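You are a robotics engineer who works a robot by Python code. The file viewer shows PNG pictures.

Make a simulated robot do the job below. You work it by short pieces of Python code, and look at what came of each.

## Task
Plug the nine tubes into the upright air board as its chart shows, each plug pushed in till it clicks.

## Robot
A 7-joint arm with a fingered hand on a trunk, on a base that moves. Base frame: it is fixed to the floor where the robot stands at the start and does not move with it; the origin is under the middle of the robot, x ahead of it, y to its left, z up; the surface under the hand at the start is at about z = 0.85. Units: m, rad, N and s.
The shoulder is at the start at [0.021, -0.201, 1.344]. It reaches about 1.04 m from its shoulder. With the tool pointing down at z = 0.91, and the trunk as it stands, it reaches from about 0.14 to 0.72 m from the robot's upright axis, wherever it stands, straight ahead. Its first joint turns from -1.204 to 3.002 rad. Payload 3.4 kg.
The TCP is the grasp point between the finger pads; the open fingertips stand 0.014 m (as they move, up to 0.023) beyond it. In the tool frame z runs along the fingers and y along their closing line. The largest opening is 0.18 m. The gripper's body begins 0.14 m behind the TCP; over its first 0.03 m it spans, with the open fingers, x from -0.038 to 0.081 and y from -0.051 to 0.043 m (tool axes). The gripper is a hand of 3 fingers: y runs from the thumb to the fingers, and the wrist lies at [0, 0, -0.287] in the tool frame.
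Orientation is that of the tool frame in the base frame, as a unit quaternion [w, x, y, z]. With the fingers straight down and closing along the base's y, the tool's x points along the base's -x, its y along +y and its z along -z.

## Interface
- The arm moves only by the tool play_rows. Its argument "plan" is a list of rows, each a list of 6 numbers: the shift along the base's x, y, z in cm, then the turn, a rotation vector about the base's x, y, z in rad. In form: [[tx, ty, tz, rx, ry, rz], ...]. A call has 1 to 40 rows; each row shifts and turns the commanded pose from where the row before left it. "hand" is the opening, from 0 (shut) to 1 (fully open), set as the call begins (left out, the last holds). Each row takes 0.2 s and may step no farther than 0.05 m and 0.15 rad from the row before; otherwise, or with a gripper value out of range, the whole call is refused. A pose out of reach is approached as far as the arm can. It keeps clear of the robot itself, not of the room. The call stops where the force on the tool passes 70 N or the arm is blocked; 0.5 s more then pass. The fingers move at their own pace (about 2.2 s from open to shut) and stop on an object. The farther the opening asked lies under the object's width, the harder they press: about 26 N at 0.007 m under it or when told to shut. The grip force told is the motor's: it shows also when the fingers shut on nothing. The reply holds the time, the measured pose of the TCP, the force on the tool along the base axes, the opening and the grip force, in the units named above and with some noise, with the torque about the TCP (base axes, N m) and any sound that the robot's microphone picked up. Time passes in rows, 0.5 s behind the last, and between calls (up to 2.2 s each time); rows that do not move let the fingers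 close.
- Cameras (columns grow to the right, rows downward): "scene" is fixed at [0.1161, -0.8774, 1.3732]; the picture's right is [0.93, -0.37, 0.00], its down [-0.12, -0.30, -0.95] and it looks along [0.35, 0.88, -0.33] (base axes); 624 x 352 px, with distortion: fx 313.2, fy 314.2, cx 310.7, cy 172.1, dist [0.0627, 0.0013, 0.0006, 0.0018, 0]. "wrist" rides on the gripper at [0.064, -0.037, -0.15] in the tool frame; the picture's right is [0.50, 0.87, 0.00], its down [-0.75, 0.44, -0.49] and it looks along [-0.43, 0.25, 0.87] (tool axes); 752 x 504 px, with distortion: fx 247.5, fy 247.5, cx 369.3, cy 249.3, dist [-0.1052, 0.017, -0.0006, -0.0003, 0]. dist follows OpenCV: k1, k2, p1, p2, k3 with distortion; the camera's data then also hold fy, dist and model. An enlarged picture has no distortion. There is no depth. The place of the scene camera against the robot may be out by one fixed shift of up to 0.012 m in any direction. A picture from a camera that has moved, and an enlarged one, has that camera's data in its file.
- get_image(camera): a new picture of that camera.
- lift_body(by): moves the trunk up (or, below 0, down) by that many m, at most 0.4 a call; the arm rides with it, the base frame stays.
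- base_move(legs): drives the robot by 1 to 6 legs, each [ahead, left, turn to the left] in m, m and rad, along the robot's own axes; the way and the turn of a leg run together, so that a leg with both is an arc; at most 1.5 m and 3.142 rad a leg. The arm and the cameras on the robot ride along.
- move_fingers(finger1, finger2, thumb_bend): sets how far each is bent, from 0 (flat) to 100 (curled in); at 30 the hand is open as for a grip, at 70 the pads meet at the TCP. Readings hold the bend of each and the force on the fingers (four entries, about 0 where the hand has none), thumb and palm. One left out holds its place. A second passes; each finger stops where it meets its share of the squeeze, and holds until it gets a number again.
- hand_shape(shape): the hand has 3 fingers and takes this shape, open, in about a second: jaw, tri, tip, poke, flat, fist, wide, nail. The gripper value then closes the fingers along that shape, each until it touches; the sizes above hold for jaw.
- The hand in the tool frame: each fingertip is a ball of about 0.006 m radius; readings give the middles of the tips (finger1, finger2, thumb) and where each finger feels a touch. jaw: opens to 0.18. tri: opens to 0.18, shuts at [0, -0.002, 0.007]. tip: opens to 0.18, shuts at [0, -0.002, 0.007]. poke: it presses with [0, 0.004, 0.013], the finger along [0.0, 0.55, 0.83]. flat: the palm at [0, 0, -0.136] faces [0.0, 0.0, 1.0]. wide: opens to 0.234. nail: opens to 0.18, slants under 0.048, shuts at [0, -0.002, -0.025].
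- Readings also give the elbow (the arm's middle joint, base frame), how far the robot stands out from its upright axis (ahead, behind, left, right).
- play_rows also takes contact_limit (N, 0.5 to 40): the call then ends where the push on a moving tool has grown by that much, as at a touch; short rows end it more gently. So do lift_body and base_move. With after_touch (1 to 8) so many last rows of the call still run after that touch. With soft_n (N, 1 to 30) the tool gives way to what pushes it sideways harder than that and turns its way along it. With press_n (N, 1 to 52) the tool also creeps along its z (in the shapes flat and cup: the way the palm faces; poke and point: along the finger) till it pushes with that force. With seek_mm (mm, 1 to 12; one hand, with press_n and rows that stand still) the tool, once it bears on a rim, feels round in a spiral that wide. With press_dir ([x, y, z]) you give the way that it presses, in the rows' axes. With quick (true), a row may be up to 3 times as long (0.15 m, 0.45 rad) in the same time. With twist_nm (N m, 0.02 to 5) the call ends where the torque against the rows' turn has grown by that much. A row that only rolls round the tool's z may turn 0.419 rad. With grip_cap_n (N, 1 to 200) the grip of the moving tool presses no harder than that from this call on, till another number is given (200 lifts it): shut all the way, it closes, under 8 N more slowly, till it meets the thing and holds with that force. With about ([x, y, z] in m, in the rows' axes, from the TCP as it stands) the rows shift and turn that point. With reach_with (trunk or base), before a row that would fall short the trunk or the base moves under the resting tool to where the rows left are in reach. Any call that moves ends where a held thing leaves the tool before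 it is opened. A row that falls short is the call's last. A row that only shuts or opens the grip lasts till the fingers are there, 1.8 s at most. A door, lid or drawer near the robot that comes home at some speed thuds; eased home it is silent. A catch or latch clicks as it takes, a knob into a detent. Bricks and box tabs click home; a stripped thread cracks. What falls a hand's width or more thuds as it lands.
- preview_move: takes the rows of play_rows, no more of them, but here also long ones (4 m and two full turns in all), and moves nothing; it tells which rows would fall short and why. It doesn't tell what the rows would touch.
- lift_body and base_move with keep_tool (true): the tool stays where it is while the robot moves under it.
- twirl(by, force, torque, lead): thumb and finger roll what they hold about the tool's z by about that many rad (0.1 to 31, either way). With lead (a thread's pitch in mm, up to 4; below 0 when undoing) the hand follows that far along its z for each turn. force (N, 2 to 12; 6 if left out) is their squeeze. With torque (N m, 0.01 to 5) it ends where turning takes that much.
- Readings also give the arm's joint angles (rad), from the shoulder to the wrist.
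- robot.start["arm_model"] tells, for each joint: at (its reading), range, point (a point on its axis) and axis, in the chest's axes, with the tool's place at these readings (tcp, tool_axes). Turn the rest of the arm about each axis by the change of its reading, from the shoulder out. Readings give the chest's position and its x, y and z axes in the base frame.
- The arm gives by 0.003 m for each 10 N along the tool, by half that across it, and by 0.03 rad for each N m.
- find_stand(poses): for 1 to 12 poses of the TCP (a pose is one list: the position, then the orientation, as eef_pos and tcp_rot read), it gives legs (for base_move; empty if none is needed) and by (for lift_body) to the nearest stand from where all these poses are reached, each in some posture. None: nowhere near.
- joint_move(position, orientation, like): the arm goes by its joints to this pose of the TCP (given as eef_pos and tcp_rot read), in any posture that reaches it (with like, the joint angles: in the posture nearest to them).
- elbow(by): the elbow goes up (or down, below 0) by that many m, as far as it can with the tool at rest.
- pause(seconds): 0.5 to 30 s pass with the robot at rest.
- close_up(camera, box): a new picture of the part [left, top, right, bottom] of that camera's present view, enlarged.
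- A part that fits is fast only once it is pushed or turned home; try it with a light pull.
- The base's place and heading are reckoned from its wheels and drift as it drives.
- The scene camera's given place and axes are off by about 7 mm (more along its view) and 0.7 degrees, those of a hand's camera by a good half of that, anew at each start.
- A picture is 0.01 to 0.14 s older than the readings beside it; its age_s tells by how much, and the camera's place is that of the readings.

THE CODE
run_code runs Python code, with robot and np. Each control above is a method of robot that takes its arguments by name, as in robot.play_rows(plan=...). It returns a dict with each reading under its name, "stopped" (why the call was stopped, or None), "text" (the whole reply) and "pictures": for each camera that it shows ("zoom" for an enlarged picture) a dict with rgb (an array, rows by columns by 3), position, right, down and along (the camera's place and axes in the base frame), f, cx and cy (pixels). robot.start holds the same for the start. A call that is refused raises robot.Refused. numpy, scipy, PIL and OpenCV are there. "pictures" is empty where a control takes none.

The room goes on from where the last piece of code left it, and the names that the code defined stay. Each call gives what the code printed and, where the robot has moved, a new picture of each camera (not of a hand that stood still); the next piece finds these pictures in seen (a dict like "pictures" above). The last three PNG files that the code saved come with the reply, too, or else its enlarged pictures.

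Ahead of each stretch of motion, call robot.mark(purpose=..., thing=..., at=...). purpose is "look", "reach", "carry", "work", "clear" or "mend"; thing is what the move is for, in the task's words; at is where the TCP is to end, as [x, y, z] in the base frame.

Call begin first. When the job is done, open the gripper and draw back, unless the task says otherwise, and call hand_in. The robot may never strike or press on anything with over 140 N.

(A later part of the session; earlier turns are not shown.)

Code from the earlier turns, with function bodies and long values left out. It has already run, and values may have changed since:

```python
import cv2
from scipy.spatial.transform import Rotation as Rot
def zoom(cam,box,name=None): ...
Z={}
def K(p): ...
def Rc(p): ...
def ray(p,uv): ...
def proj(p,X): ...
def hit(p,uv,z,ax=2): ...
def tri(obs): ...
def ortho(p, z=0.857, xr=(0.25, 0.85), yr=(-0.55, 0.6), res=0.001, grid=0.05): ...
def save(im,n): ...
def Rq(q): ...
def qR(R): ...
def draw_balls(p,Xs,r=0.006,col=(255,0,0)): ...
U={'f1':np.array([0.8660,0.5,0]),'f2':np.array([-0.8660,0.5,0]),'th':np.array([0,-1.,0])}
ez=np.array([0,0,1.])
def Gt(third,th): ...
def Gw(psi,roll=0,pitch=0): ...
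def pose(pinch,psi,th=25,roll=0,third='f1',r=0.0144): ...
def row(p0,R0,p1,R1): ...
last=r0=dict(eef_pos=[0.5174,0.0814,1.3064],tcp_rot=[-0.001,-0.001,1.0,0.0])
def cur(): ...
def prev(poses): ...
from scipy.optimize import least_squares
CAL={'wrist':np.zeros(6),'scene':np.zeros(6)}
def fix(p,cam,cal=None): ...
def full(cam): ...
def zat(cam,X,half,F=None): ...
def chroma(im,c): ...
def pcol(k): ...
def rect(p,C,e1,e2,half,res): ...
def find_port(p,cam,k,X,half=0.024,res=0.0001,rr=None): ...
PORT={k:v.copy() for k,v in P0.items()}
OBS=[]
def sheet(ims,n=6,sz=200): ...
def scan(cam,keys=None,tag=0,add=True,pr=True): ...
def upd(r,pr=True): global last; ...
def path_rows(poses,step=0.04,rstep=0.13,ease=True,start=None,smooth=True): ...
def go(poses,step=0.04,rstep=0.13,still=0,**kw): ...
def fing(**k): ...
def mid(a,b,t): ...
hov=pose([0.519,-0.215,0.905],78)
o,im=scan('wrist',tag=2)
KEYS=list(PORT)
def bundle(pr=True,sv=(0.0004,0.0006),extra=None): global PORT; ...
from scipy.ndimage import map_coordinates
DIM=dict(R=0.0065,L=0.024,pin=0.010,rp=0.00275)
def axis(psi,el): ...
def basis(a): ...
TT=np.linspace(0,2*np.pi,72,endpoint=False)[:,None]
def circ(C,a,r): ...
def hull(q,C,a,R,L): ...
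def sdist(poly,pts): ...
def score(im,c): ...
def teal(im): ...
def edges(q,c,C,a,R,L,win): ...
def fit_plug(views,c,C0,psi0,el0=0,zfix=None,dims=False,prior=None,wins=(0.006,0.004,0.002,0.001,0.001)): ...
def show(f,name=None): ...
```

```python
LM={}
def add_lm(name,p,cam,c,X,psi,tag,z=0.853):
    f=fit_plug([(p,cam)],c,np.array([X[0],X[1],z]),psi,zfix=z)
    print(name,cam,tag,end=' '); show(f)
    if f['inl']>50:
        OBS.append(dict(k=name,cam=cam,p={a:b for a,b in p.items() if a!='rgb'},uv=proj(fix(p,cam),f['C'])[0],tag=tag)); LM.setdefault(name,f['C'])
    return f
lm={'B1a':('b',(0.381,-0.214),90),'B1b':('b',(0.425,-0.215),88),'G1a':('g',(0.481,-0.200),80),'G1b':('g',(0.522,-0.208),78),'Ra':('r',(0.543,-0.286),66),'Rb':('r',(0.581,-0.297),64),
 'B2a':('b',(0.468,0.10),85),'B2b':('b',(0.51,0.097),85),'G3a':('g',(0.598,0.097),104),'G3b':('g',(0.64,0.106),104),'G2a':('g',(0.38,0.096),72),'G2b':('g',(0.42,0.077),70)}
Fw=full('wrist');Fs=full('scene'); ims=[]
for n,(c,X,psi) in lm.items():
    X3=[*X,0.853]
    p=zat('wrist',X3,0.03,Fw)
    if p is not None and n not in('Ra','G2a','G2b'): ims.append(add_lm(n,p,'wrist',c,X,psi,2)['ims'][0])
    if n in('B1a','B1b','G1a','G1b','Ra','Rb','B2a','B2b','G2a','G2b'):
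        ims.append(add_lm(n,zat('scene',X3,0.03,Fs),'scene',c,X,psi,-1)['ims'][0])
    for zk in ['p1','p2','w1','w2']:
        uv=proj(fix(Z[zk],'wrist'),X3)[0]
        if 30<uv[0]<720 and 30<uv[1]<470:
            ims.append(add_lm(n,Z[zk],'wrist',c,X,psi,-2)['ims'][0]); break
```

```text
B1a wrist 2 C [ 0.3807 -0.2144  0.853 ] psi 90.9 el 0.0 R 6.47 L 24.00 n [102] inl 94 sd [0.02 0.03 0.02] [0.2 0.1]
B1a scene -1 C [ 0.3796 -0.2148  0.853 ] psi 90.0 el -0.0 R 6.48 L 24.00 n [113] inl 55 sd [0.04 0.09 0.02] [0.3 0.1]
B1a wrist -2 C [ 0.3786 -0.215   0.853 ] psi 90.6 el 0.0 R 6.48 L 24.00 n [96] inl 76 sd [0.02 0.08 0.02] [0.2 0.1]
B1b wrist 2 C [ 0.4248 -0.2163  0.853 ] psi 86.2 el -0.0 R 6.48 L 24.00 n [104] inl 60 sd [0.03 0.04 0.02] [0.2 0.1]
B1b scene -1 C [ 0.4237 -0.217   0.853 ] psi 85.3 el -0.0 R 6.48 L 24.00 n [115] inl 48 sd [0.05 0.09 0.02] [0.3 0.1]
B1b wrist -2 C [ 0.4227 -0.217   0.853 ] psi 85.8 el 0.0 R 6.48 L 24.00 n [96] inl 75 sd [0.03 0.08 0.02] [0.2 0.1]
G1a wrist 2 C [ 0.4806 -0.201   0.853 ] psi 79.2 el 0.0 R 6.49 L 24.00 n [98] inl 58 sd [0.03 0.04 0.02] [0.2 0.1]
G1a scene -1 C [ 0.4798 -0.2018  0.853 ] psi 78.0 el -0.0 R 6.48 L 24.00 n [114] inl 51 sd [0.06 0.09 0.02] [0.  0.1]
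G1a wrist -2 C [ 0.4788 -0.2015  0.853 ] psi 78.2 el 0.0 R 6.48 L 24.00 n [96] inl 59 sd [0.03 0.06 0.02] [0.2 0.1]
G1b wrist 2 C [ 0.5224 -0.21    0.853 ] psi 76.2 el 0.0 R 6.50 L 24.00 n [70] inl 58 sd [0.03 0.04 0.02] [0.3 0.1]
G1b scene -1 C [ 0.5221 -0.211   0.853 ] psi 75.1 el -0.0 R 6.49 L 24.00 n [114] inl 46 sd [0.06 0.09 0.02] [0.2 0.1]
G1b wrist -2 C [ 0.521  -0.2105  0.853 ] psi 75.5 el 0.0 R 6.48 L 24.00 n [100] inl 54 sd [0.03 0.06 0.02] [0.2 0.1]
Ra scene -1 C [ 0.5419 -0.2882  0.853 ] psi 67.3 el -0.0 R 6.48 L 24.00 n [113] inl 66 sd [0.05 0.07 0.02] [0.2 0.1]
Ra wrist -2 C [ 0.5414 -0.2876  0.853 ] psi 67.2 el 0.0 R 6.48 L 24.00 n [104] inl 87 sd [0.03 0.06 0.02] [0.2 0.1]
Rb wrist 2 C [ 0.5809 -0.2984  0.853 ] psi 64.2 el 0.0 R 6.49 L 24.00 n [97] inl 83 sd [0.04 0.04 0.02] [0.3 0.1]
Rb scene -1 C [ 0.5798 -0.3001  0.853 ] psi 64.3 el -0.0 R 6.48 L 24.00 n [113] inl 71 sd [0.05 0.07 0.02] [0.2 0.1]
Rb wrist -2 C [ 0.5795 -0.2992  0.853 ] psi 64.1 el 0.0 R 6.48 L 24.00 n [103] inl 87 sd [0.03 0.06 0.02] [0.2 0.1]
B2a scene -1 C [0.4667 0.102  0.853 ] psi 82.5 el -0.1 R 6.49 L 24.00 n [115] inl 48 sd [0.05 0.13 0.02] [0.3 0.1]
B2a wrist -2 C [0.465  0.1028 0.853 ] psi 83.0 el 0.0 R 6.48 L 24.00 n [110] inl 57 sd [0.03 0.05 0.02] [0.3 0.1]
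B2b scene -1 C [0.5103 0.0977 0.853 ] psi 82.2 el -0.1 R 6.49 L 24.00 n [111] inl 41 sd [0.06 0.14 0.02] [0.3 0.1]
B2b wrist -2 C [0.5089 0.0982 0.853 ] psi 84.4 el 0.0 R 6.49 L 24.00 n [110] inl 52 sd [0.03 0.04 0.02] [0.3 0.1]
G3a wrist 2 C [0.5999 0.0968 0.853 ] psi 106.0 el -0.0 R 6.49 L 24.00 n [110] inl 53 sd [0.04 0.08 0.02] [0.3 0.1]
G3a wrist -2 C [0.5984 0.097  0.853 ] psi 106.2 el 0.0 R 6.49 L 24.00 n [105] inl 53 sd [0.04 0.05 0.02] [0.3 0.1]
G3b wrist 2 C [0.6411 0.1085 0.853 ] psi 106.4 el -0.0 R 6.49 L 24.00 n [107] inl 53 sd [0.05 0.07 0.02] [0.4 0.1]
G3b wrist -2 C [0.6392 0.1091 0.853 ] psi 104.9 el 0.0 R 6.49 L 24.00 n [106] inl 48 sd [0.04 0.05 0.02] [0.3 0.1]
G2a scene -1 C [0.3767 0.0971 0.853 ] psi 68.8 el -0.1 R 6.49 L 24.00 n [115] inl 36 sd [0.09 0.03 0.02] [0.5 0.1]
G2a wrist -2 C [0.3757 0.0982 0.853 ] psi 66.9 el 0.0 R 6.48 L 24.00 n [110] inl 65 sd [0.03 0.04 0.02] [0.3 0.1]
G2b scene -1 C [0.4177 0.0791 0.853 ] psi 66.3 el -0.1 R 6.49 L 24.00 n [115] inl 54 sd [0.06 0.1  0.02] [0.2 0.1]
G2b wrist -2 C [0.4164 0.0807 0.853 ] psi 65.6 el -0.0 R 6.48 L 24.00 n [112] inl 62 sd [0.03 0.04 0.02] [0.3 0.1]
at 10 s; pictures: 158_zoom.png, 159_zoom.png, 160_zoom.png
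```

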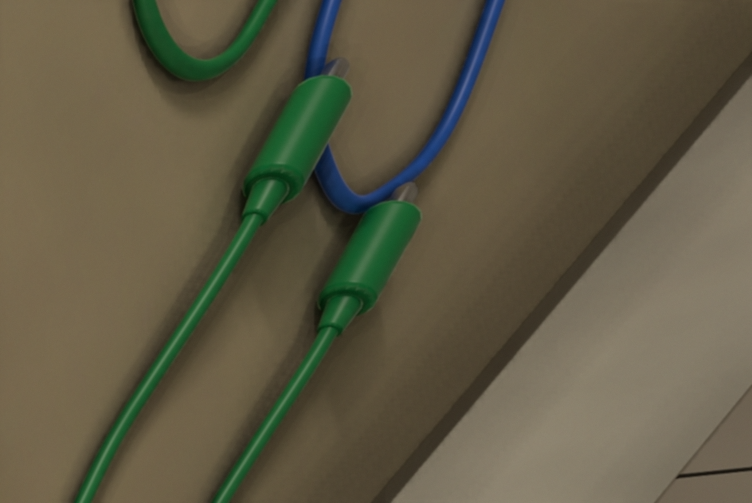

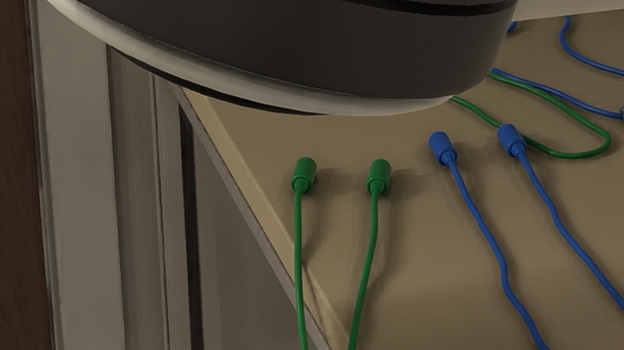

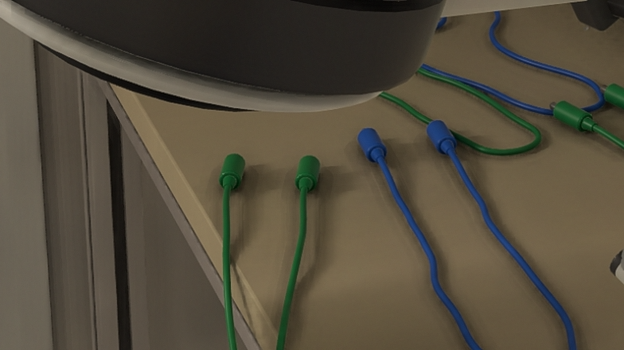

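```python
def bundle(pr=True,sv=(0.0004,0.0006),extra=None):
    global PORT
    tags=sorted({o['tag'] for o in OBS if o['cam']=='wrist'}); names=KEYS+list(LM); N=len(names)
    Rr=np.array([Rc(o['p']) for o in OBS]); T=np.array([o['p']['position'] for o in OBS])
    nn=np.array([[(o['uv'][0]-o['p']['cx'])/o['p']['f'],(o['uv'][1]-o['p']['cy'])/o['p']['f'],1.] for o in OBS]); nn/=np.linalg.norm(nn,axis=1)[:,None]
    ki=np.array([names.index(o['k']) for o in OBS]); isw=np.array([o['cam']=='wrist' for o in OBS]); ti=np.array([tags.index(o['tag']) if o['cam']=='wrist' else 0 for o in OBS])
    sig=np.where(isw,0.00012,0.0002)*np.where(ki>=18,2.0,1.0)
    svv=np.array([np.r_[[sv[1]]*3,[sv[0]]*3]*(4 if t==-2 else 1) for t in tags])
    def un(z): return z[:6],z[6:12],z[12:12+3*N].reshape(N,3),z[12+3*N:].reshape(-1,6)
    def res(z,show=False):
        cw,cs,P,V=un(z)
        Rw=Rot.from_rotvec(cw[:3]).as_matrix(); Rs=Rot.from_rotvec(cs[:3]).as_matrix(); RV=Rot.from_rotvec(V[:,:3]).as_matrix()
        Y=np.einsum('nij,nj->ni',Rr,P[ki]-T)
        Yw=np.einsum('nij,nj->ni',RV[ti],(Y-cw[3:])@Rw.T)-V[ti,3:]; Ys=(Y-cs[3:])@Rs.T
        Y=np.where(isw[:,None],Yw,Ys); d=np.linalg.norm(Y,axis=1)[:,None]; e=(Y-nn*d)/sig[:,None]
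        if show: print('rms',np.sqrt(np.mean(e**2)),'max',np.abs(e).max())
        A=np.c_[np.ones(18),P[:18,1]]; co=np.linalg.lstsq(A,P[:18,0],rcond=None)[0]
        out=[e.ravel(),cw/np.r_[[0.007]*3,[0.004]*3],cs/0.012,(V/svv).ravel(),(P[:18,0]-A@co)/0.0002,(P[18:,2]-P[18:,2].mean())/0.0005]
        if extra: out.append(np.array(extra(P,cw,cs)))
        return np.concatenate(out)
    z0=np.r_[CAL['wrist'],CAL['scene'],np.array([PORT[k] for k in KEYS]+list(LM.values())).ravel(),np.zeros(6*len(tags))]
    o=least_squares(res,z0,x_scale=0.001,loss='soft_l1',f_scale=2.0)
    cw,cs,P,V=un(o.x); CAL['wrist']=cw.copy();CAL['scene']=cs.copy()
    PORT={k:P[i].copy() for i,k in enumerate(KEYS)}
    for i,k in enumerate(LM): LM[k]=P[18+i].copy()
    res(o.x,True)
    sd=np.sqrt(np.diag(np.linalg.inv(o.jac.T@o.jac)))
    print('wrist',np.degrees(cw[:3]),cw[3:]*1000,'sd',np.degrees(sd[:3]),sd[3:6]*1000); print('scene',np.degrees(cs[:3]),cs[3:]*1000,'plug z',P[18:,2].mean())
    if pr:
        print('views',tags,'\n',np.c_[np.degrees(V[:,:3]),V[:,3:]*1000].round(2))
        for i,k in enumerate(names): print(k,P[i],(sd[12+3*i:15+3*i]*1000).round(1))
bundle()
for n in ['B1a','B1b','G1a','Rb']:
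    c,X,psi=lm[n]; f=fit_plug([(zat('wrist',LM[n],0.03,Fw),'wrist')],c,LM[n],psi,zfix=LM[n][2],dims=True); show(f,'a.png')
```

```text
rms 0.17179246560334996 max 0.6949880774134763
wrist [ 0.1109 -0.1099 -0.0422] [ 2.8866  3.1859 -0.5434] sd [0.0729 0.1124 0.226 ] [1.0469 1.234  3.7963]
scene [-0.2114  0.1568  0.4293] [-2.1118  8.4898  6.0065] plug z 0.8520877198935183
views [-2, 0, 1, 2] 
 [[ 0.07  0.02 -0.01 -0.6   0.14  1.34]
 [-0.01 -0.    0.01 -0.04 -0.05  0.1 ]
 [ 0.01 -0.02  0.01  0.22 -0.01 -0.41]
 [ 0.    0.02 -0.02 -0.11  0.08  0.18]]
REG [0.6515 0.0202 1.1366] [1.9 1.7 3.6]
IN [0.6511 0.0918 0.993 ] [1.9 1.4 3.7]
1b [0.6514 0.0449 1.0171] [1.9 1.5 3.7]
2b [ 0.6515 -0.0002  1.0172] [1.8 1.5 3.7]
3b [ 0.6517 -0.0452  1.0172] [1.8 1.5 3.7]
4b [ 0.6519 -0.09    1.0172] [1.8 1.5 3.7]
1g [0.6514 0.0449 0.969 ] [1.9 1.4 3.7]
2g [ 0.6515 -0.0001  0.9691] [1.8 1.5 3.7]
3g [ 0.6518 -0.0451  0.9691] [1.8 1.5 3.7]
4g [ 0.6519 -0.0901  0.9692] [1.8 1.5 3.7]
Lb [0.6504 0.271  1.0989] [2.3 1.7 3.7]
Lg [0.6508 0.199  1.0988] [2.2 1.6 3.7]
Pb [0.6504 0.2709 0.9687] [2.3 1.5 3.8]
Pg [0.6508 0.1989 0.9688] [2.1 1.4 3.7]
Cb [ 0.6523 -0.1989  1.0991] [1.9 1.7 3.6]
Cg [ 0.6526 -0.2708  1.0993] [2.  1.8 3.6]
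Gb [ 0.6524 -0.1989  0.9693] [1.9 1.6 3.7]
Gg [ 0.6527 -0.2707  0.9694] [2.  1.7 3.7]
B1a [ 0.3806 -0.2148  0.8522] [1.7 1.1 3.8]
B1b [ 0.4248 -0.2168  0.8521] [1.7 1.1 3.8]
G1a [ 0.4808 -0.2014  0.8522] [1.7 1.2 3.8]
G1b [ 0.5229 -0.2105  0.852 ] [1.7 1.2 3.8]
Ra [ 0.5434 -0.2876  0.8521] [1.9 1.5 3.8]
Rb [ 0.5815 -0.2993  0.852 ] [1.9 1.5 3.8]
B2a [0.4671 0.1029 0.8521] [1.6 1.1 3.8]
B2b [0.511  0.0983 0.8521] [1.7 1.1 3.8]
G3a [0.6005 0.097  0.8522] [1.8 1.3 3.8]
G3b [0.642  0.1089 0.8521] [1.9 1.7 3.8]
G2a [0.3778 0.0983 0.8521] [1.6 1.1 3.8]
G2b [0.4185 0.0807 0.852 ] [1.6 1.  3.8]
C [ 0.3805 -0.2146  0.8522] psi 90.8 el -0.0 R 6.42 L 23.79 n [105] inl 99 sd [0.02 0.04 0.02] [0.1 0.1]
C [ 0.4247 -0.2165  0.8521] psi 86.2 el -0.0 R 6.34 L 23.81 n [106] inl 101 sd [0.02 0.04 0.02] [0.1 0.1]
C [ 0.4808 -0.201   0.8522] psi 78.9 el -0.0 R 6.31 L 23.61 n [98] inl 95 sd [0.02 0.04 0.02] [0.2 0.1]
C [ 0.5818 -0.2991  0.852 ] psi 64.0 el -0.0 R 6.42 L 23.75 n [97] inl 93 sd [0.03 0.05 0.02] [0.2 0.1]
at 10 s; pictures: a.png
```

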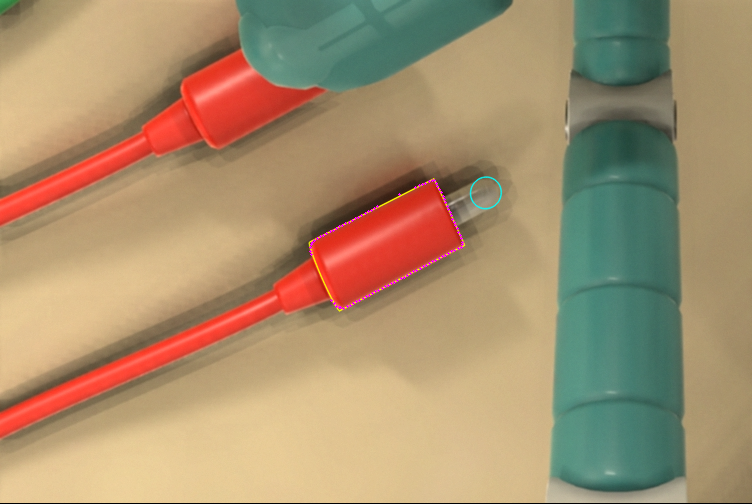

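```python
DIM.update(R=0.0064,L=0.0238)
def tipsw(r=None):
    r=r or last; return np.array(r['eef_pos'])+np.array(r['fingertips'])@Rq(r['tcp_rot']).T
T=tipsw(); print(T)
def br(im,g=1.7): return np.clip(im*g,0,255).astype(np.uint8)
p=fix(zat('scene',T[1:].mean(0),0.04),'scene'); p['rgb']=br(p['rgb']); save(draw_balls(p,T),'a.png')
p=fix(zat('wrist',T[1:].mean(0),0.04),'wrist'); p['rgb']=br(p['rgb']); save(draw_balls(p,T),'b.png')
```

```text
[[ 0.5076 -0.2619  0.9346]
 [ 0.5359 -0.2226  0.9036]
 [ 0.4984 -0.2142  0.9032]]
at 10 s; pictures: a.png, b.png
```

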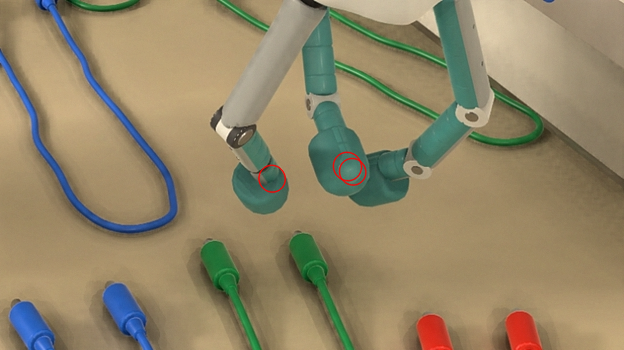

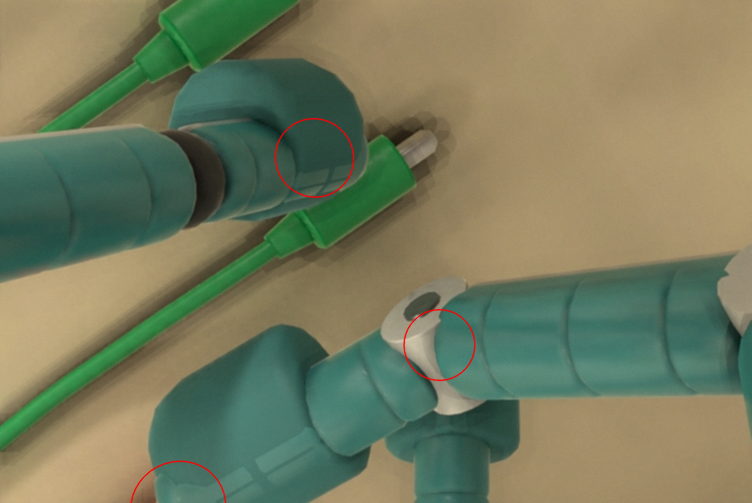

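```python
psi=76.; a=axis(np.radians(psi),0); G=np.array([0.5227,-0.2115,0])-a*0.003
go([pose(G+[0,0,0.870],psi)],step=0.025)
r=upd(robot.play_rows(plan=[[0,0,-0.1,0,0,0]]*20,contact_limit=2.0)); print(r['text']); print(tipsw())
T=tipsw()
p=fix(zat('scene',T[1:].mean(0),0.04),'scene'); p['rgb']=br(p['rgb']); save(draw_balls(p,T),'a.png')
p=fix(zat('wrist',T[1:].mean(0),0.04),'wrist'); p['rgb']=br(p['rgb']); save(draw_balls(p,T),'b.png')
```

```text
t 10.6 stop None pos [0.5234, -0.2088, 0.8794] F [0.5, 0.2, -0.3] M [0.04, 0.0, 0.01] bend [90.0, 63.0, 63.0] ff [0.0, 0.1, 0.1, 0.0, 0.0, 0.1] grip 0.0
   extra {"joints allow a turn about the tool's z of": [2.443, -3.491]}
   err mm [0.6 2.2 0. ] deg [ 0.18  0.09 -0.06] q [1.161, 1.094, -1.574, 1.955, 1.464, -0.911, 0.527]
t 13.7 stop stopped in row 13: the force on the tool changed by as much as was asked; the commanded pose now lies on the row's line, as far along as the tool got pos [0.5237, -0.21, 0.8696] F [-0.2, 0.0, 2.5] M [0.07, 0.0, 0.0] bend [90.0, 63.0, 64.0] ff [0.0, 0.0, 0.0, 0.0, 2.3, 0.0] grip 0.9
   extra {'touch': [None, None, [-0.0034, -0.0246, 0.0143]], "joints allow a turn about the tool's z of": [2.443, -3.491], 'stopped in row 13': "the force on the tool changed by as much as was asked; the commanded pose now lies on the row's line, as far along as the tool got"}
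t: 13.7
eef_pos: [0.5237, -0.21, 0.8696]
tcp_rot: [-0.086, 0.588, 0.779, 0.2]
ft_force: [-0.2, 0.0, 2.5]
moment: [0.07, 0.0, 0.0]
finger_gap: 0.0429
grip_force: 0.9
shape: fingers
bend: [90.0, 63.0, 64.0]
finger forces: [0.0, 0.0, 0.0, 0.0, 2.3, 0.0]
fingertips: [[-0.0331, -0.0198, -0.04], [-0.0192, 0.0105, 0.0069], [0.0002, -0.0217, 0.0082]]
touch: [-, -, [-0.0034, -0.0246, 0.0143]]
joint angles: [1.143, 1.084, -1.578, 1.936, 1.456, -0.897, 0.518]
elbow: [0.2114, -0.523, 1.2554]
joints allow a turn about the tool's z of: [2.443, -3.491]
trunk travel left (down, up): [-0.45, 0.092]
robot x, y, heading: [-0.0009, -0.0026, 0.002]
stands out: [0.575, 0.256, 0.239, 0.605]
chest position: [0.0047, -0.0061, 1.3436]
chest axes: [[1.0, 0.0001, -0.0068], [0.0, 1.0, 0.005], [0.0068, -0.005, 1.0]]
stopped in row 13: the force on the tool changed by as much as was asked; the commanded pose now lies on the row's line, as far along as the tool got
[[ 0.5106 -0.2602  0.8894]
 [ 0.54   -0.2217  0.8585]
 [ 0.5038 -0.2114  0.8577]]
at 14 s; pictures: scene, wrist, a.png, b.png
```

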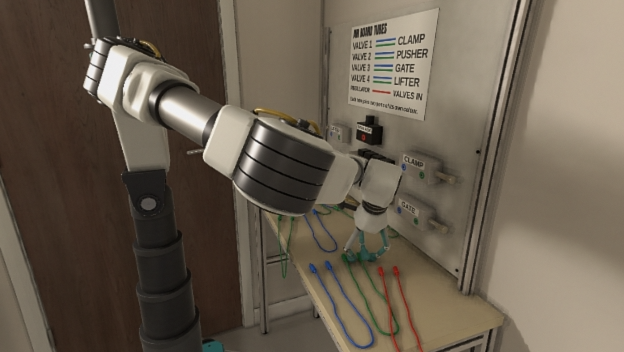

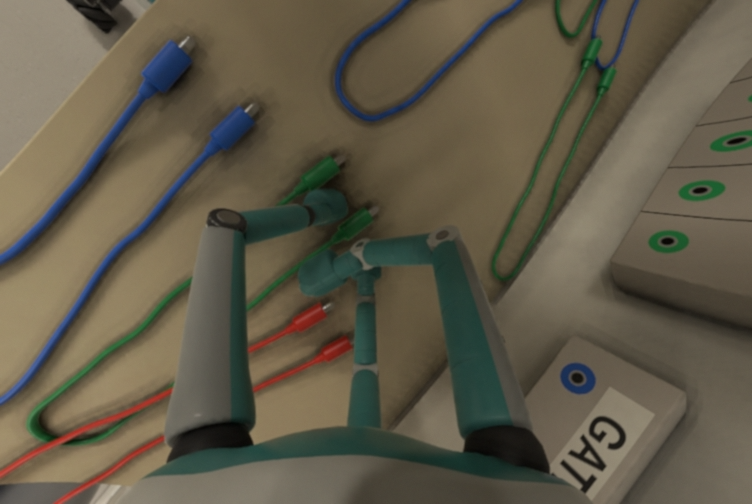

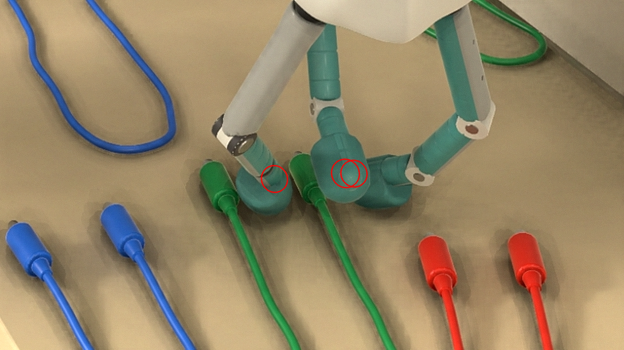

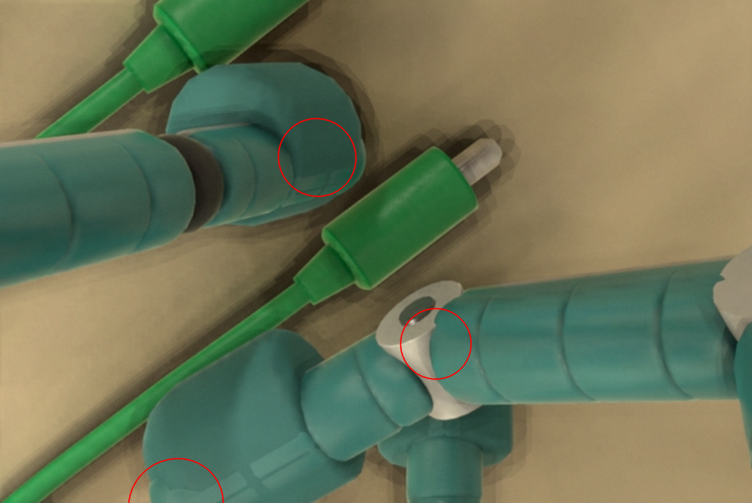

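```python
o,im=scan('wrist',tag=3,keys=['4b','3b','4g','3g','2g','1g','Gb','Gg'])
Fw=full('wrist')
for n in ['B1a','B1b','G1a','G1b','Rb']:
    c,X,psi=lm[n]; add_lm(n,zat('wrist',LM[n],0.03,Fw),'wrist',c,LM[n],psi,3,z=LM[n][2])
zc=lambda P,cw,cs:[(P[18:,2].mean()-0.8565)/0.0003]
bundle(extra=zc)
def pinchw(r=None):
    T=tipsw(r); return T[1:].mean(0)
f=fit_plug([(zat('wrist',LM['G1b'],0.03,Fw),'wrist')],'g',LM['G1b'],76,zfix=0.8565); show(f,'a.png')
p,R=cur(); c=p+R@(-U['f1']*0.0072+ez*0.007); print('closed pinch at',c,'rel to plug (axial, left, up) mm',Gw(f['psi']).T@(c-f['C'])*1000)
```

```text
4g [0.  1.  1.1] 9.41 1.0
3g [0.  1.2 1.2] 9.41 1.0
Gb [0.  0.4 1. ] 9.4 1.0
B1a wrist 3 C [ 0.3797 -0.2141  0.8522] psi 90.9 el 0.0 R 6.41 L 23.80 n [104] inl 99 sd [0.02 0.03 0.02] [0.1 0.1]
B1b wrist 3 C [ 0.424  -0.216   0.8521] psi 86.3 el 0.0 R 6.40 L 23.80 n [106] inl 99 sd [0.02 0.03 0.02] [0.1 0.1]
G1a wrist 3 C [ 0.4804 -0.2004  0.8522] psi 79.0 el 0.0 R 6.39 L 23.80 n [98] inl 96 sd [0.02 0.03 0.02] [0.2 0.1]
G1b wrist 3 C [ 0.523  -0.2095  0.852 ] psi 76.4 el 0.0 R 6.38 L 23.80 n [108] inl 103 sd [0.02 0.03 0.02] [0.2 0.1]
Rb wrist 3 C [ 0.5818 -0.2989  0.852 ] psi 63.9 el 0.0 R 6.41 L 23.80 n [96] inl 89 sd [0.03 0.04 0.02] [0.2 0.1]
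rms 0.18742304639287097 max 0.7595182268738804
wrist [ 0.1227 -0.1133 -0.0368] [ 3.5192  2.9975 -3.9702] sd [0.0706 0.1    0.2176] [0.9846 1.0576 0.9004]
scene [-0.222   0.1781  0.4357] [-3.19    5.2301  7.2988] plug z 0.8564788713071404
views [-2, 0, 1, 2, 3] 
 [[ 0.08  0.   -0.01 -0.65  0.25  1.62]
 [-0.01  0.    0.01 -0.05 -0.06  0.24]
 [ 0.01 -0.02  0.01  0.19 -0.01 -0.69]
 [-0.01 -0.   -0.02  0.14 -0.16 -0.28]
 [ 0.01  0.02  0.   -0.21  0.25  0.51]]
REG [0.6492 0.02   1.1402] [1.1 1.6 0.8]
IN [0.6488 0.0914 0.9971] [1.2 1.3 0.7]
1b [0.6491 0.0446 1.0211] [1.1 1.3 0.7]
2b [ 0.6492 -0.0004  1.0212] [1.1 1.4 0.6]
3b [ 0.6494 -0.0452  1.0212] [1.1 1.4 0.6]
4b [ 0.6496 -0.0899  1.0212] [1.1 1.4 0.6]
1g [0.6491 0.0446 0.9732] [1.1 1.3 0.6]
2g [ 0.6492 -0.0003  0.9733] [1.1 1.3 0.6]
3g [ 0.6495 -0.0451  0.9733] [1.1 1.4 0.6]
4g [ 0.6496 -0.09    0.9734] [1.1 1.4 0.5]
Lb [0.6482 0.2702 1.1026] [1.7 1.6 0.9]
Lg [0.6485 0.1983 1.1025] [1.5 1.5 0.9]
Pb [0.6482 0.27   0.9729] [1.7 1.4 1. ]
Pg [0.6485 0.1982 0.9729] [1.5 1.3 0.8]
Cb [ 0.65   -0.1986  1.1029] [1.2 1.6 0.7]
Cg [ 0.6503 -0.2702  1.103 ] [1.4 1.7 0.8]
Gb [ 0.6501 -0.1985  0.9735] [1.2 1.5 0.5]
Gg [ 0.6504 -0.2701  0.9736] [1.4 1.6 0.6]
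B1a [ 0.3794 -0.2141  0.8565] [1.1 0.9 0.4]
B1b [ 0.4234 -0.216   0.8565] [1.1 0.9 0.5]
G1a [ 0.4793 -0.2007  0.8566] [1.  1.  0.4]
G1b [ 0.5213 -0.2097  0.8565] [1.1 1.1 0.5]
Ra [ 0.5417 -0.2866  0.8564] [1.4 1.3 0.4]
Rb [ 0.5797 -0.2982  0.8563] [1.4 1.4 0.4]
B2a [0.4655 0.1027 0.8565] [0.9 0.8 0.6]
B2b [0.5094 0.0982 0.8565] [0.9 0.9 0.6]
G3a [0.5986 0.0969 0.8566] [1.  1.1 0.5]
G3b [0.64   0.1088 0.8565] [1.1 1.6 0.6]
G2a [0.3765 0.0981 0.8565] [0.9 0.8 0.6]
G2b [0.4171 0.0806 0.8564] [0.8 0.8 0.5]
C [ 0.5213 -0.2093  0.8565] psi 76.3 el 0.0 R 6.38 L 23.80 n [108] inl 101 sd [0.03 0.04 0.02] [0.2 0.1]
closed pinch at [ 0.5228 -0.2134  0.8602] rel to plug (axial, left, up) mm [-3.6855 -2.4167  3.708 ]
at 14 s; pictures: a.png
```

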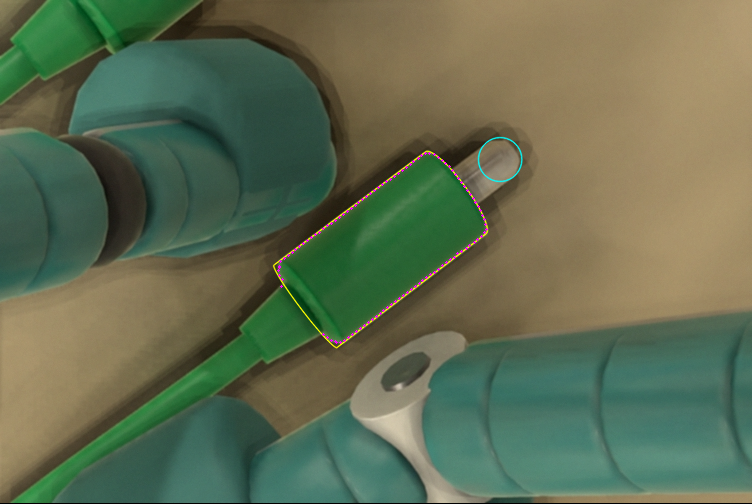

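```python
upd(robot.play_rows(plan=[[-0.1,0.05,-0.15,0,0,0]])); print(last['fingertips'])
fing(thumb_bend=70,finger2=70); print(last['fingertips'],last['finger_gap']); print(tipsw())
T=tipsw()
p=fix(zat('scene',T[1:].mean(0),0.04),'scene'); p['rgb']=br(p['rgb']); save(draw_balls(p,T),'a.png')
pw=zat('wrist',T[1:].mean(0),0.03)
f=fit_plug([(pw,'wrist')],'g',f['C'],76,zfix=0.8565); show(f,'b.png')
print('pinch rel to plug',Gw(f['psi']).T@(pinchw()-f['C'])*1000)
```

```text
t 14.5 stop None pos [0.5219, -0.2106, 0.8685] F [0.1, -0.8, 4.4] M [-0.05, 0.05, 0.02] bend [90.0, 63.0, 63.0] ff [0.1, 0.1, 0.0, 0.0, 3.2, 0.0] grip 1.5
   extra {'touch': [None, None, [-0.0039, -0.0224, 0.0141]], "joints allow a turn about the tool's z of": [2.443, -3.491]}
[[-0.0331, -0.0198, -0.04], [-0.0192, 0.0105, 0.0069], [0.0002, -0.0223, 0.0065]]
t 15.9 stop None pos [0.5232, -0.2094, 0.8706] F [0.21, -0.35, 4.55] M [-0.03, 0.04, 0.05] bend [90.0, 70.0, 68.0] ff [0.1, 7.5, 0.0, 0.0, 12.9, 0.0] grip 10.7
   extra {'touch': [None, [-0.0049, -0.0014, 0.011], [-0.0036, -0.0152, 0.0138]]}
[[-0.0331, -0.0198, -0.04], [-0.0053, 0.0036, 0.0056], [-0.0003, -0.0166, 0.0105]] 0.0452
[[ 0.5099 -0.2596  0.8904]
 [ 0.5288 -0.2109  0.8644]
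 [ 0.5086 -0.2091  0.8574]]
C [ 0.5208 -0.2107  0.8565] psi 62.5 el -0.0 R 6.39 L 23.80 n [51] inl 42 sd [0.06 0.04 0.02] [0.4 0.1]
pinch rel to plug [-0.3259  2.1445  4.3935]
at 16 s; pictures: scene, wrist, a.png, b.png
```

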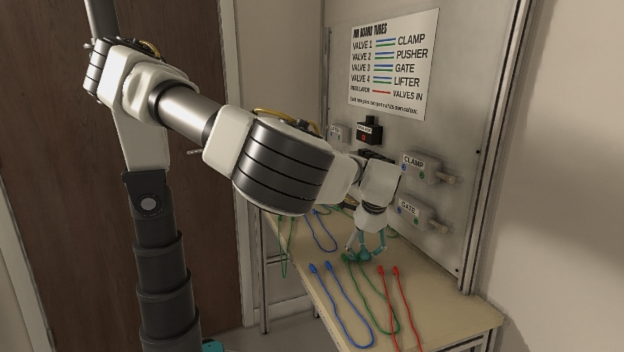

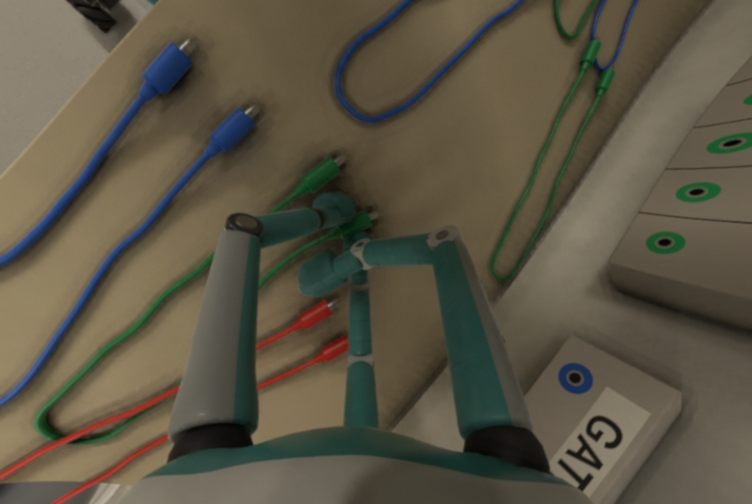

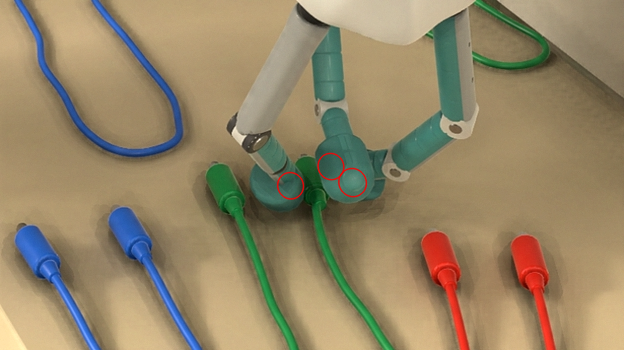

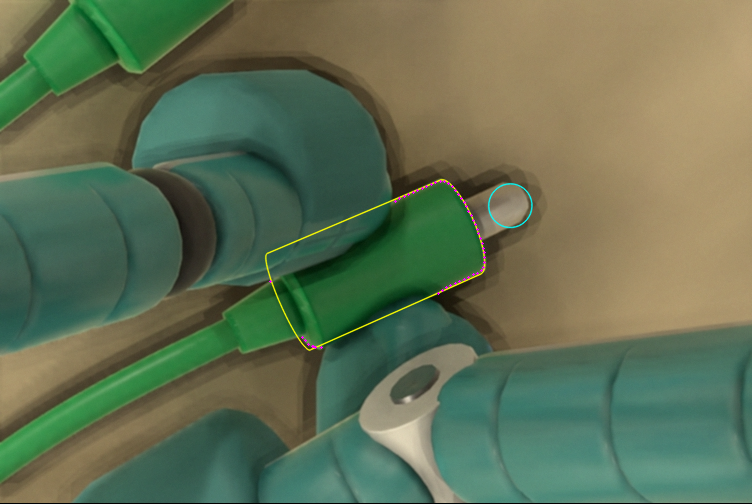

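```python
robot.mark(purpose='mend',thing='plug of a green tube',at=[0.522,-0.21,0.87])
upd(robot.play_rows(plan=[[0,0,0.15,0,0,0]])); 
fing(thumb_bend=65,finger2=65); print(last['fingertips']); print(tipsw())
T=tipsw()
pw=zat('wrist',T[1:].mean(0),0.03)
f=fit_plug([(pw,'wrist')],'g',f['C'],70,zfix=0.8565); show(f,'b.png')
print('pinch rel to plug',Gw(f['psi']).T@(pinchw()-f['C'])*1000)
```

```text
t 17.2 stop stopped in row 1: the held thing left the tool; the commanded pose is now the measured one pos [0.5224, -0.2098, 0.8709] F [-0.5, 1.1, 4.0] M [0.0, -0.02, 0.0] bend [90.0, 68.0, 70.0] ff [0.0, 4.4, 0.0, 0.0, 3.3, 0.0] grip 4.0
   extra {'touch': [None, [-0.0074, 0.0034, 0.0113], [-0.0014, -0.0068, 0.0124]], "joints allow a turn about the tool's z of": [2.443, -3.491], 'stopped in row 1': 'the held thing left the tool; the commanded pose is now the measured one'}
t 18.6 stop None pos [0.5208, -0.2084, 0.8726] F [-0.11, -0.61, 5.61] M [-0.04, 0.17, 0.05] bend [90.0, 66.0, 70.0] ff [0.0, 0.0, 0.1, 0.0, 8.7, 0.1] grip 4.9
   extra {'touch': [None, None, [-0.0042, -0.0176, 0.019]]}
[[-0.0331, -0.0198, -0.04], [-0.0126, 0.0085, 0.0064], [0.0002, -0.0151, 0.0132]]
[[ 0.5077 -0.2586  0.8926]
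 [ 0.5332 -0.215   0.8639]
 [ 0.5077 -0.2062  0.8576]]
C [ 0.5239 -0.2056  0.8565] psi 69.4 el 0.0 R 6.38 L 23.80 n [107] inl 92 sd [0.03 0.04 0.02] [0.2 0.1]
pinch rel to plug [-5.9343  1.5128  4.2557]
at 19 s; pictures: scene, wrist, b.png
```

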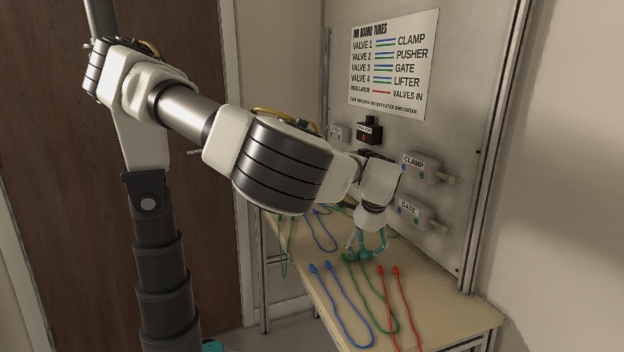

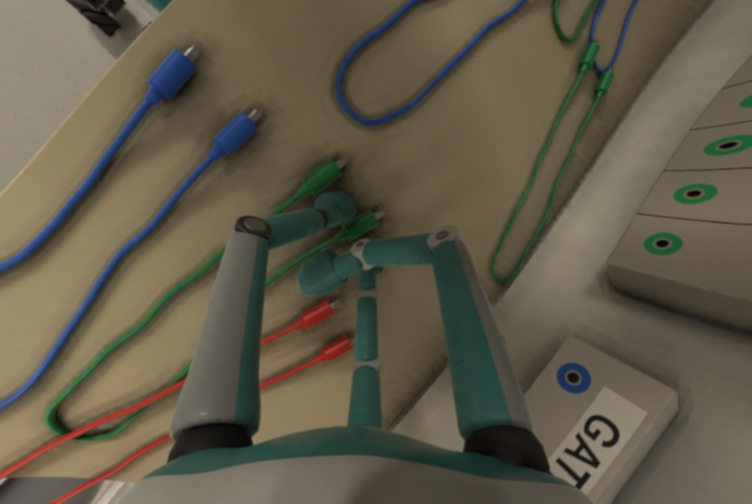

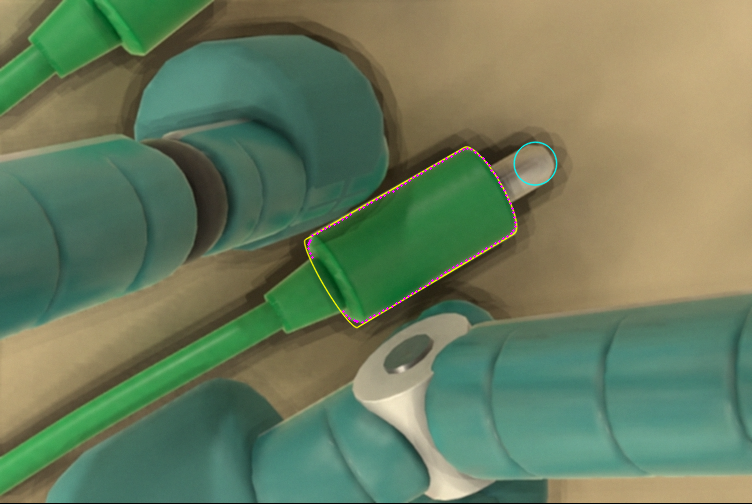

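```python
psi=f['psi']; a=axis(np.radians(psi),0); G=f['C']-a*0.002; G[2]=0
go([pose(G+[0,0,0.870],psi)],step=0.01,still=1); print(last['fingertips']); print(tipsw())
pw=zat('wrist',f['C'],0.03)
f=fit_plug([(pw,'wrist')],'g',f['C'],70,zfix=0.8565); show(f,'b.png')
print('pinch rel to plug',Gw(f['psi']).T@(pinchw()-f['C'])*1000)
```

```text
t 20.5 stop None pos [0.5264, -0.2062, 0.8762] F [-0.2, 0.4, -0.7] M [0.01, -0.03, 0.01] bend [90.0, 65.0, 65.0] ff [0.1, 0.0, 0.0, 0.1, 0.0, 0.0] grip 0.0
   extra {"joints allow a turn about the tool's z of": [2.269, -3.665]}
   err mm [ 1.9 -2.1 -3.2] deg [-0.06 -0.3   0.15] q [1.127, 1.1, -1.576, 1.991, 1.344, -0.874, 0.712]
[[-0.0331, -0.0198, -0.04], [-0.0151, 0.0089, 0.0066], [-0.0003, -0.0183, 0.0071]]
[[ 0.5076 -0.2546  0.8961]
 [ 0.539  -0.2162  0.8666]
 [ 0.5098 -0.2059  0.8657]]
C [ 0.5247 -0.2069  0.8565] psi 68.9 el 0.0 R 6.39 L 23.80 n [87] inl 73 sd [0.03 0.03 0.02] [0.2 0.1]
pinch rel to plug [-3.9587 -1.2246  9.6771]
at 20 s; pictures: scene, wrist, b.png
```

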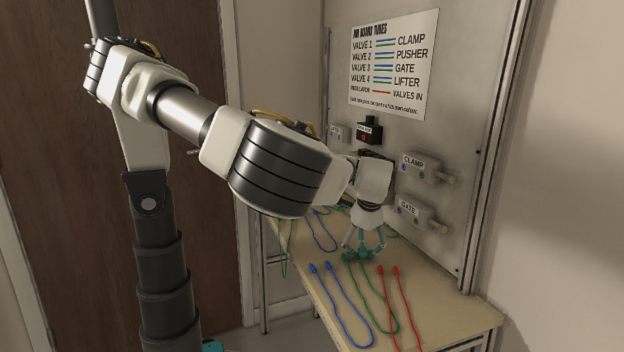

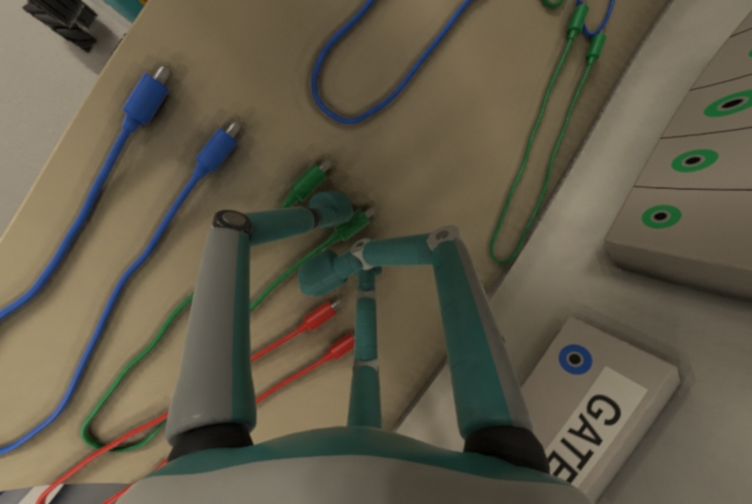

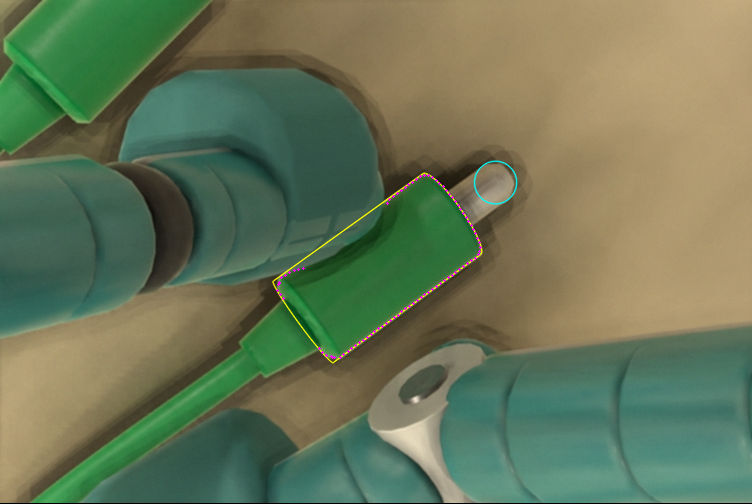

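```python
def pose_now(pinch,psi,th=25,roll=0,pitch=0):
    R=Gw(psi,roll,pitch)@Gt('f1',th).T
    c=np.array(last['fingertips'])[1:].mean(0)
    return np.array(pinch,float)-R@c,R
psi=f['psi']; a=axis(np.radians(psi),0); G=f['C']-a*0.004; G[2]=0.8585
go([pose_now(G,psi,roll=1.5)],step=0.003,still=1); print(tipsw(),last['finger forces'])
if max(last['finger forces'])<0.5:
    fing(thumb_bend=70,finger2=70); print(last['fingertips']); print(tipsw())
T=tipsw()
pw=zat('wrist',T[1:].mean(0),0.03)
f=fit_plug([(pw,'wrist')],'g',f['C'],69,zfix=0.8565); show(f,'b.png')
print('pinch rel to plug',Gw(f['psi']).T@(pinchw()-f['C'])*1000)
```

```text
t 21.6 stop None pos [0.5261, -0.206, 0.8699] F [0.2, -0.1, 0.0] M [0.02, 0.0, 0.03] bend [90.0, 65.0, 65.0] ff [0.0, 0.0, 0.0, 0.0, 0.0, 0.0] grip 0.1
   extra {"joints allow a turn about the tool's z of": [2.269, -3.665]}
   err mm [ 0.5 -0.1  1.4] deg [ 0.04 -0.17 -0.13] q [1.122, 1.087, -1.573, 1.963, 1.384, -0.876, 0.698]
[[ 0.5072 -0.2543  0.8898]
 [ 0.5383 -0.2161  0.8599]
 [ 0.5092 -0.2054  0.8599]] [0.0, 0.0, 0.0, 0.0, 0.0, 0.0]
t 22.7 stop None pos [0.5261, -0.2062, 0.8704] F [-0.25, -0.3, 0.96] M [0.02, 0.03, 0.01] bend [90.0, 66.0, 70.0] ff [0.0, 14.7, 0.0, 0.0, 13.8, 0.0] grip 13.9
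   extra {'touch': [None, [-0.0076, 0.0053, 0.0102], [-0.0022, -0.0042, 0.0084]]}
[[-0.0331, -0.0198, -0.04], [-0.01, 0.0088, 0.01], [-0.0003, -0.007, 0.008]]
[[ 0.5072 -0.2545  0.8903]
 [ 0.5378 -0.2103  0.8592]
 [ 0.5204 -0.204   0.8617]]
C [ 0.5291 -0.2041  0.8565] psi 66.8 el 0.0 R 6.40 L 23.80 n [58] inl 57 sd [0.04 0.04 0.02] [0.3 0.1]
pinch rel to plug [-2.8173 -1.1342  3.9732]
at 23 s; pictures: scene, wrist, b.png
```

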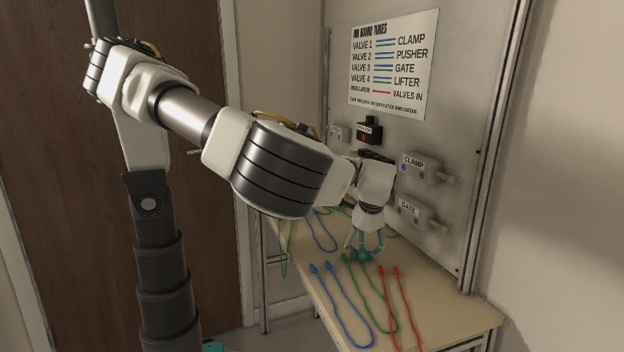

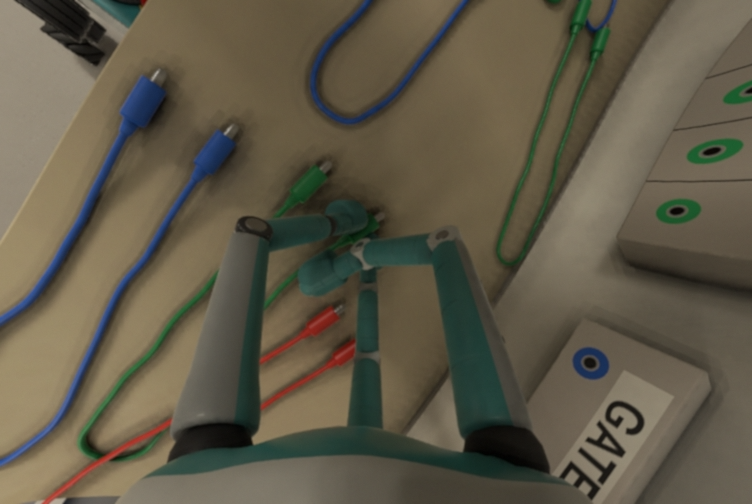

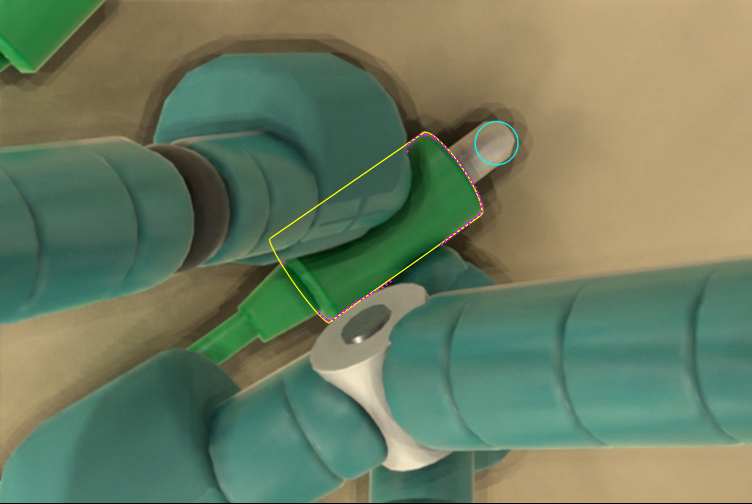

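```python
robot.mark(purpose='carry',thing='plug of a green tube, to the GATE green port',at=[0.63,-0.27,0.98])
upd(robot.play_rows(plan=[[0,0,0.4,0,0,0],[0,0,0.8,0,0,0],[0,0,1.0,0,0,0],[0,0,0.8,0,0,0]])); print(last['fingertips']); print(tipsw())
def inhand(c,C0=None,psi0=None,el0=0,scene=True,name='b.png',half=0.03):
    p,R=cur(); Gm=R@Gt('f1',TH); a=Gm[:,0]
    if C0 is None: C0=pinchw()+a*0.003-Gm[:,2]*0.002
    if psi0 is None: psi0=np.degrees(np.arctan2(a[1],a[0])); el0=np.degrees(np.arcsin(a[2]))
    views=[(zat('wrist',C0+a*0.005,half),'wrist')]
    if scene: views.append((zat('scene',C0,half),'scene'))
    pw=pinchw()
    f=fit_plug(views,c,C0,psi0,el0,prior=lambda z:[(Gm[:,1]@(z[:3]-pw))/0.001,(Gm[:,2]@(z[:3]-pw)+0.002)/0.002])
    show(f,name); f['rel']=Gm.T@(f['C']-pw)*1000; f['arel']=Gm.T@f['a']
    print('plug rel to pinch mm',f['rel'].round(1),'yaw %.1f pitch %.1f'%(np.degrees(np.arctan2(f['arel'][1],f['arel'][0])),np.degrees(np.arcsin(f['arel'][2]))))
    return f
TH=25
f=inhand('g',scene=False)
p=fix(zat('scene',pinchw(),0.04),'scene'); p['rgb']=br(p['rgb']); save(draw_balls(p,tipsw()),'a.png')
```

```text
t 24.3 stop stopped in row 4: the held thing left the tool; the commanded pose is now the measured one pos [0.5264, -0.2053, 0.8852] F [0.3, 0.7, -1.2] M [0.02, -0.03, -0.03] bend [90.0, 74.0, 73.0] ff [0.0, 0.0, 0.1, 0.0, 0.0, 0.0] grip 0.0
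   extra {"joints allow a turn about the tool's z of": [2.269, -3.665], 'stopped in row 4': 'the held thing left the tool; the commanded pose is now the measured one'}
[[-0.0331, -0.0198, -0.04], [-0.0006, -0.019, 0.0026], [-0.0005, -0.0004, 0.0049]]
[[ 0.5075 -0.2536  0.9051]
 [ 0.5083 -0.2068  0.879 ]
 [ 0.5268 -0.2038  0.8805]]
C [ 0.5186 -0.2025  0.8777] psi 68.8 el 0.1 R 6.40 L 23.80 n [0] inl 0 sd [3.74 9.33 1.96] [17.2 17.2]
plug rel to pinch mm [ 3. -0. -2.] yaw -0.0 pitch -0.0
at 24 s; pictures: scene, wrist, b.png, a.png
```

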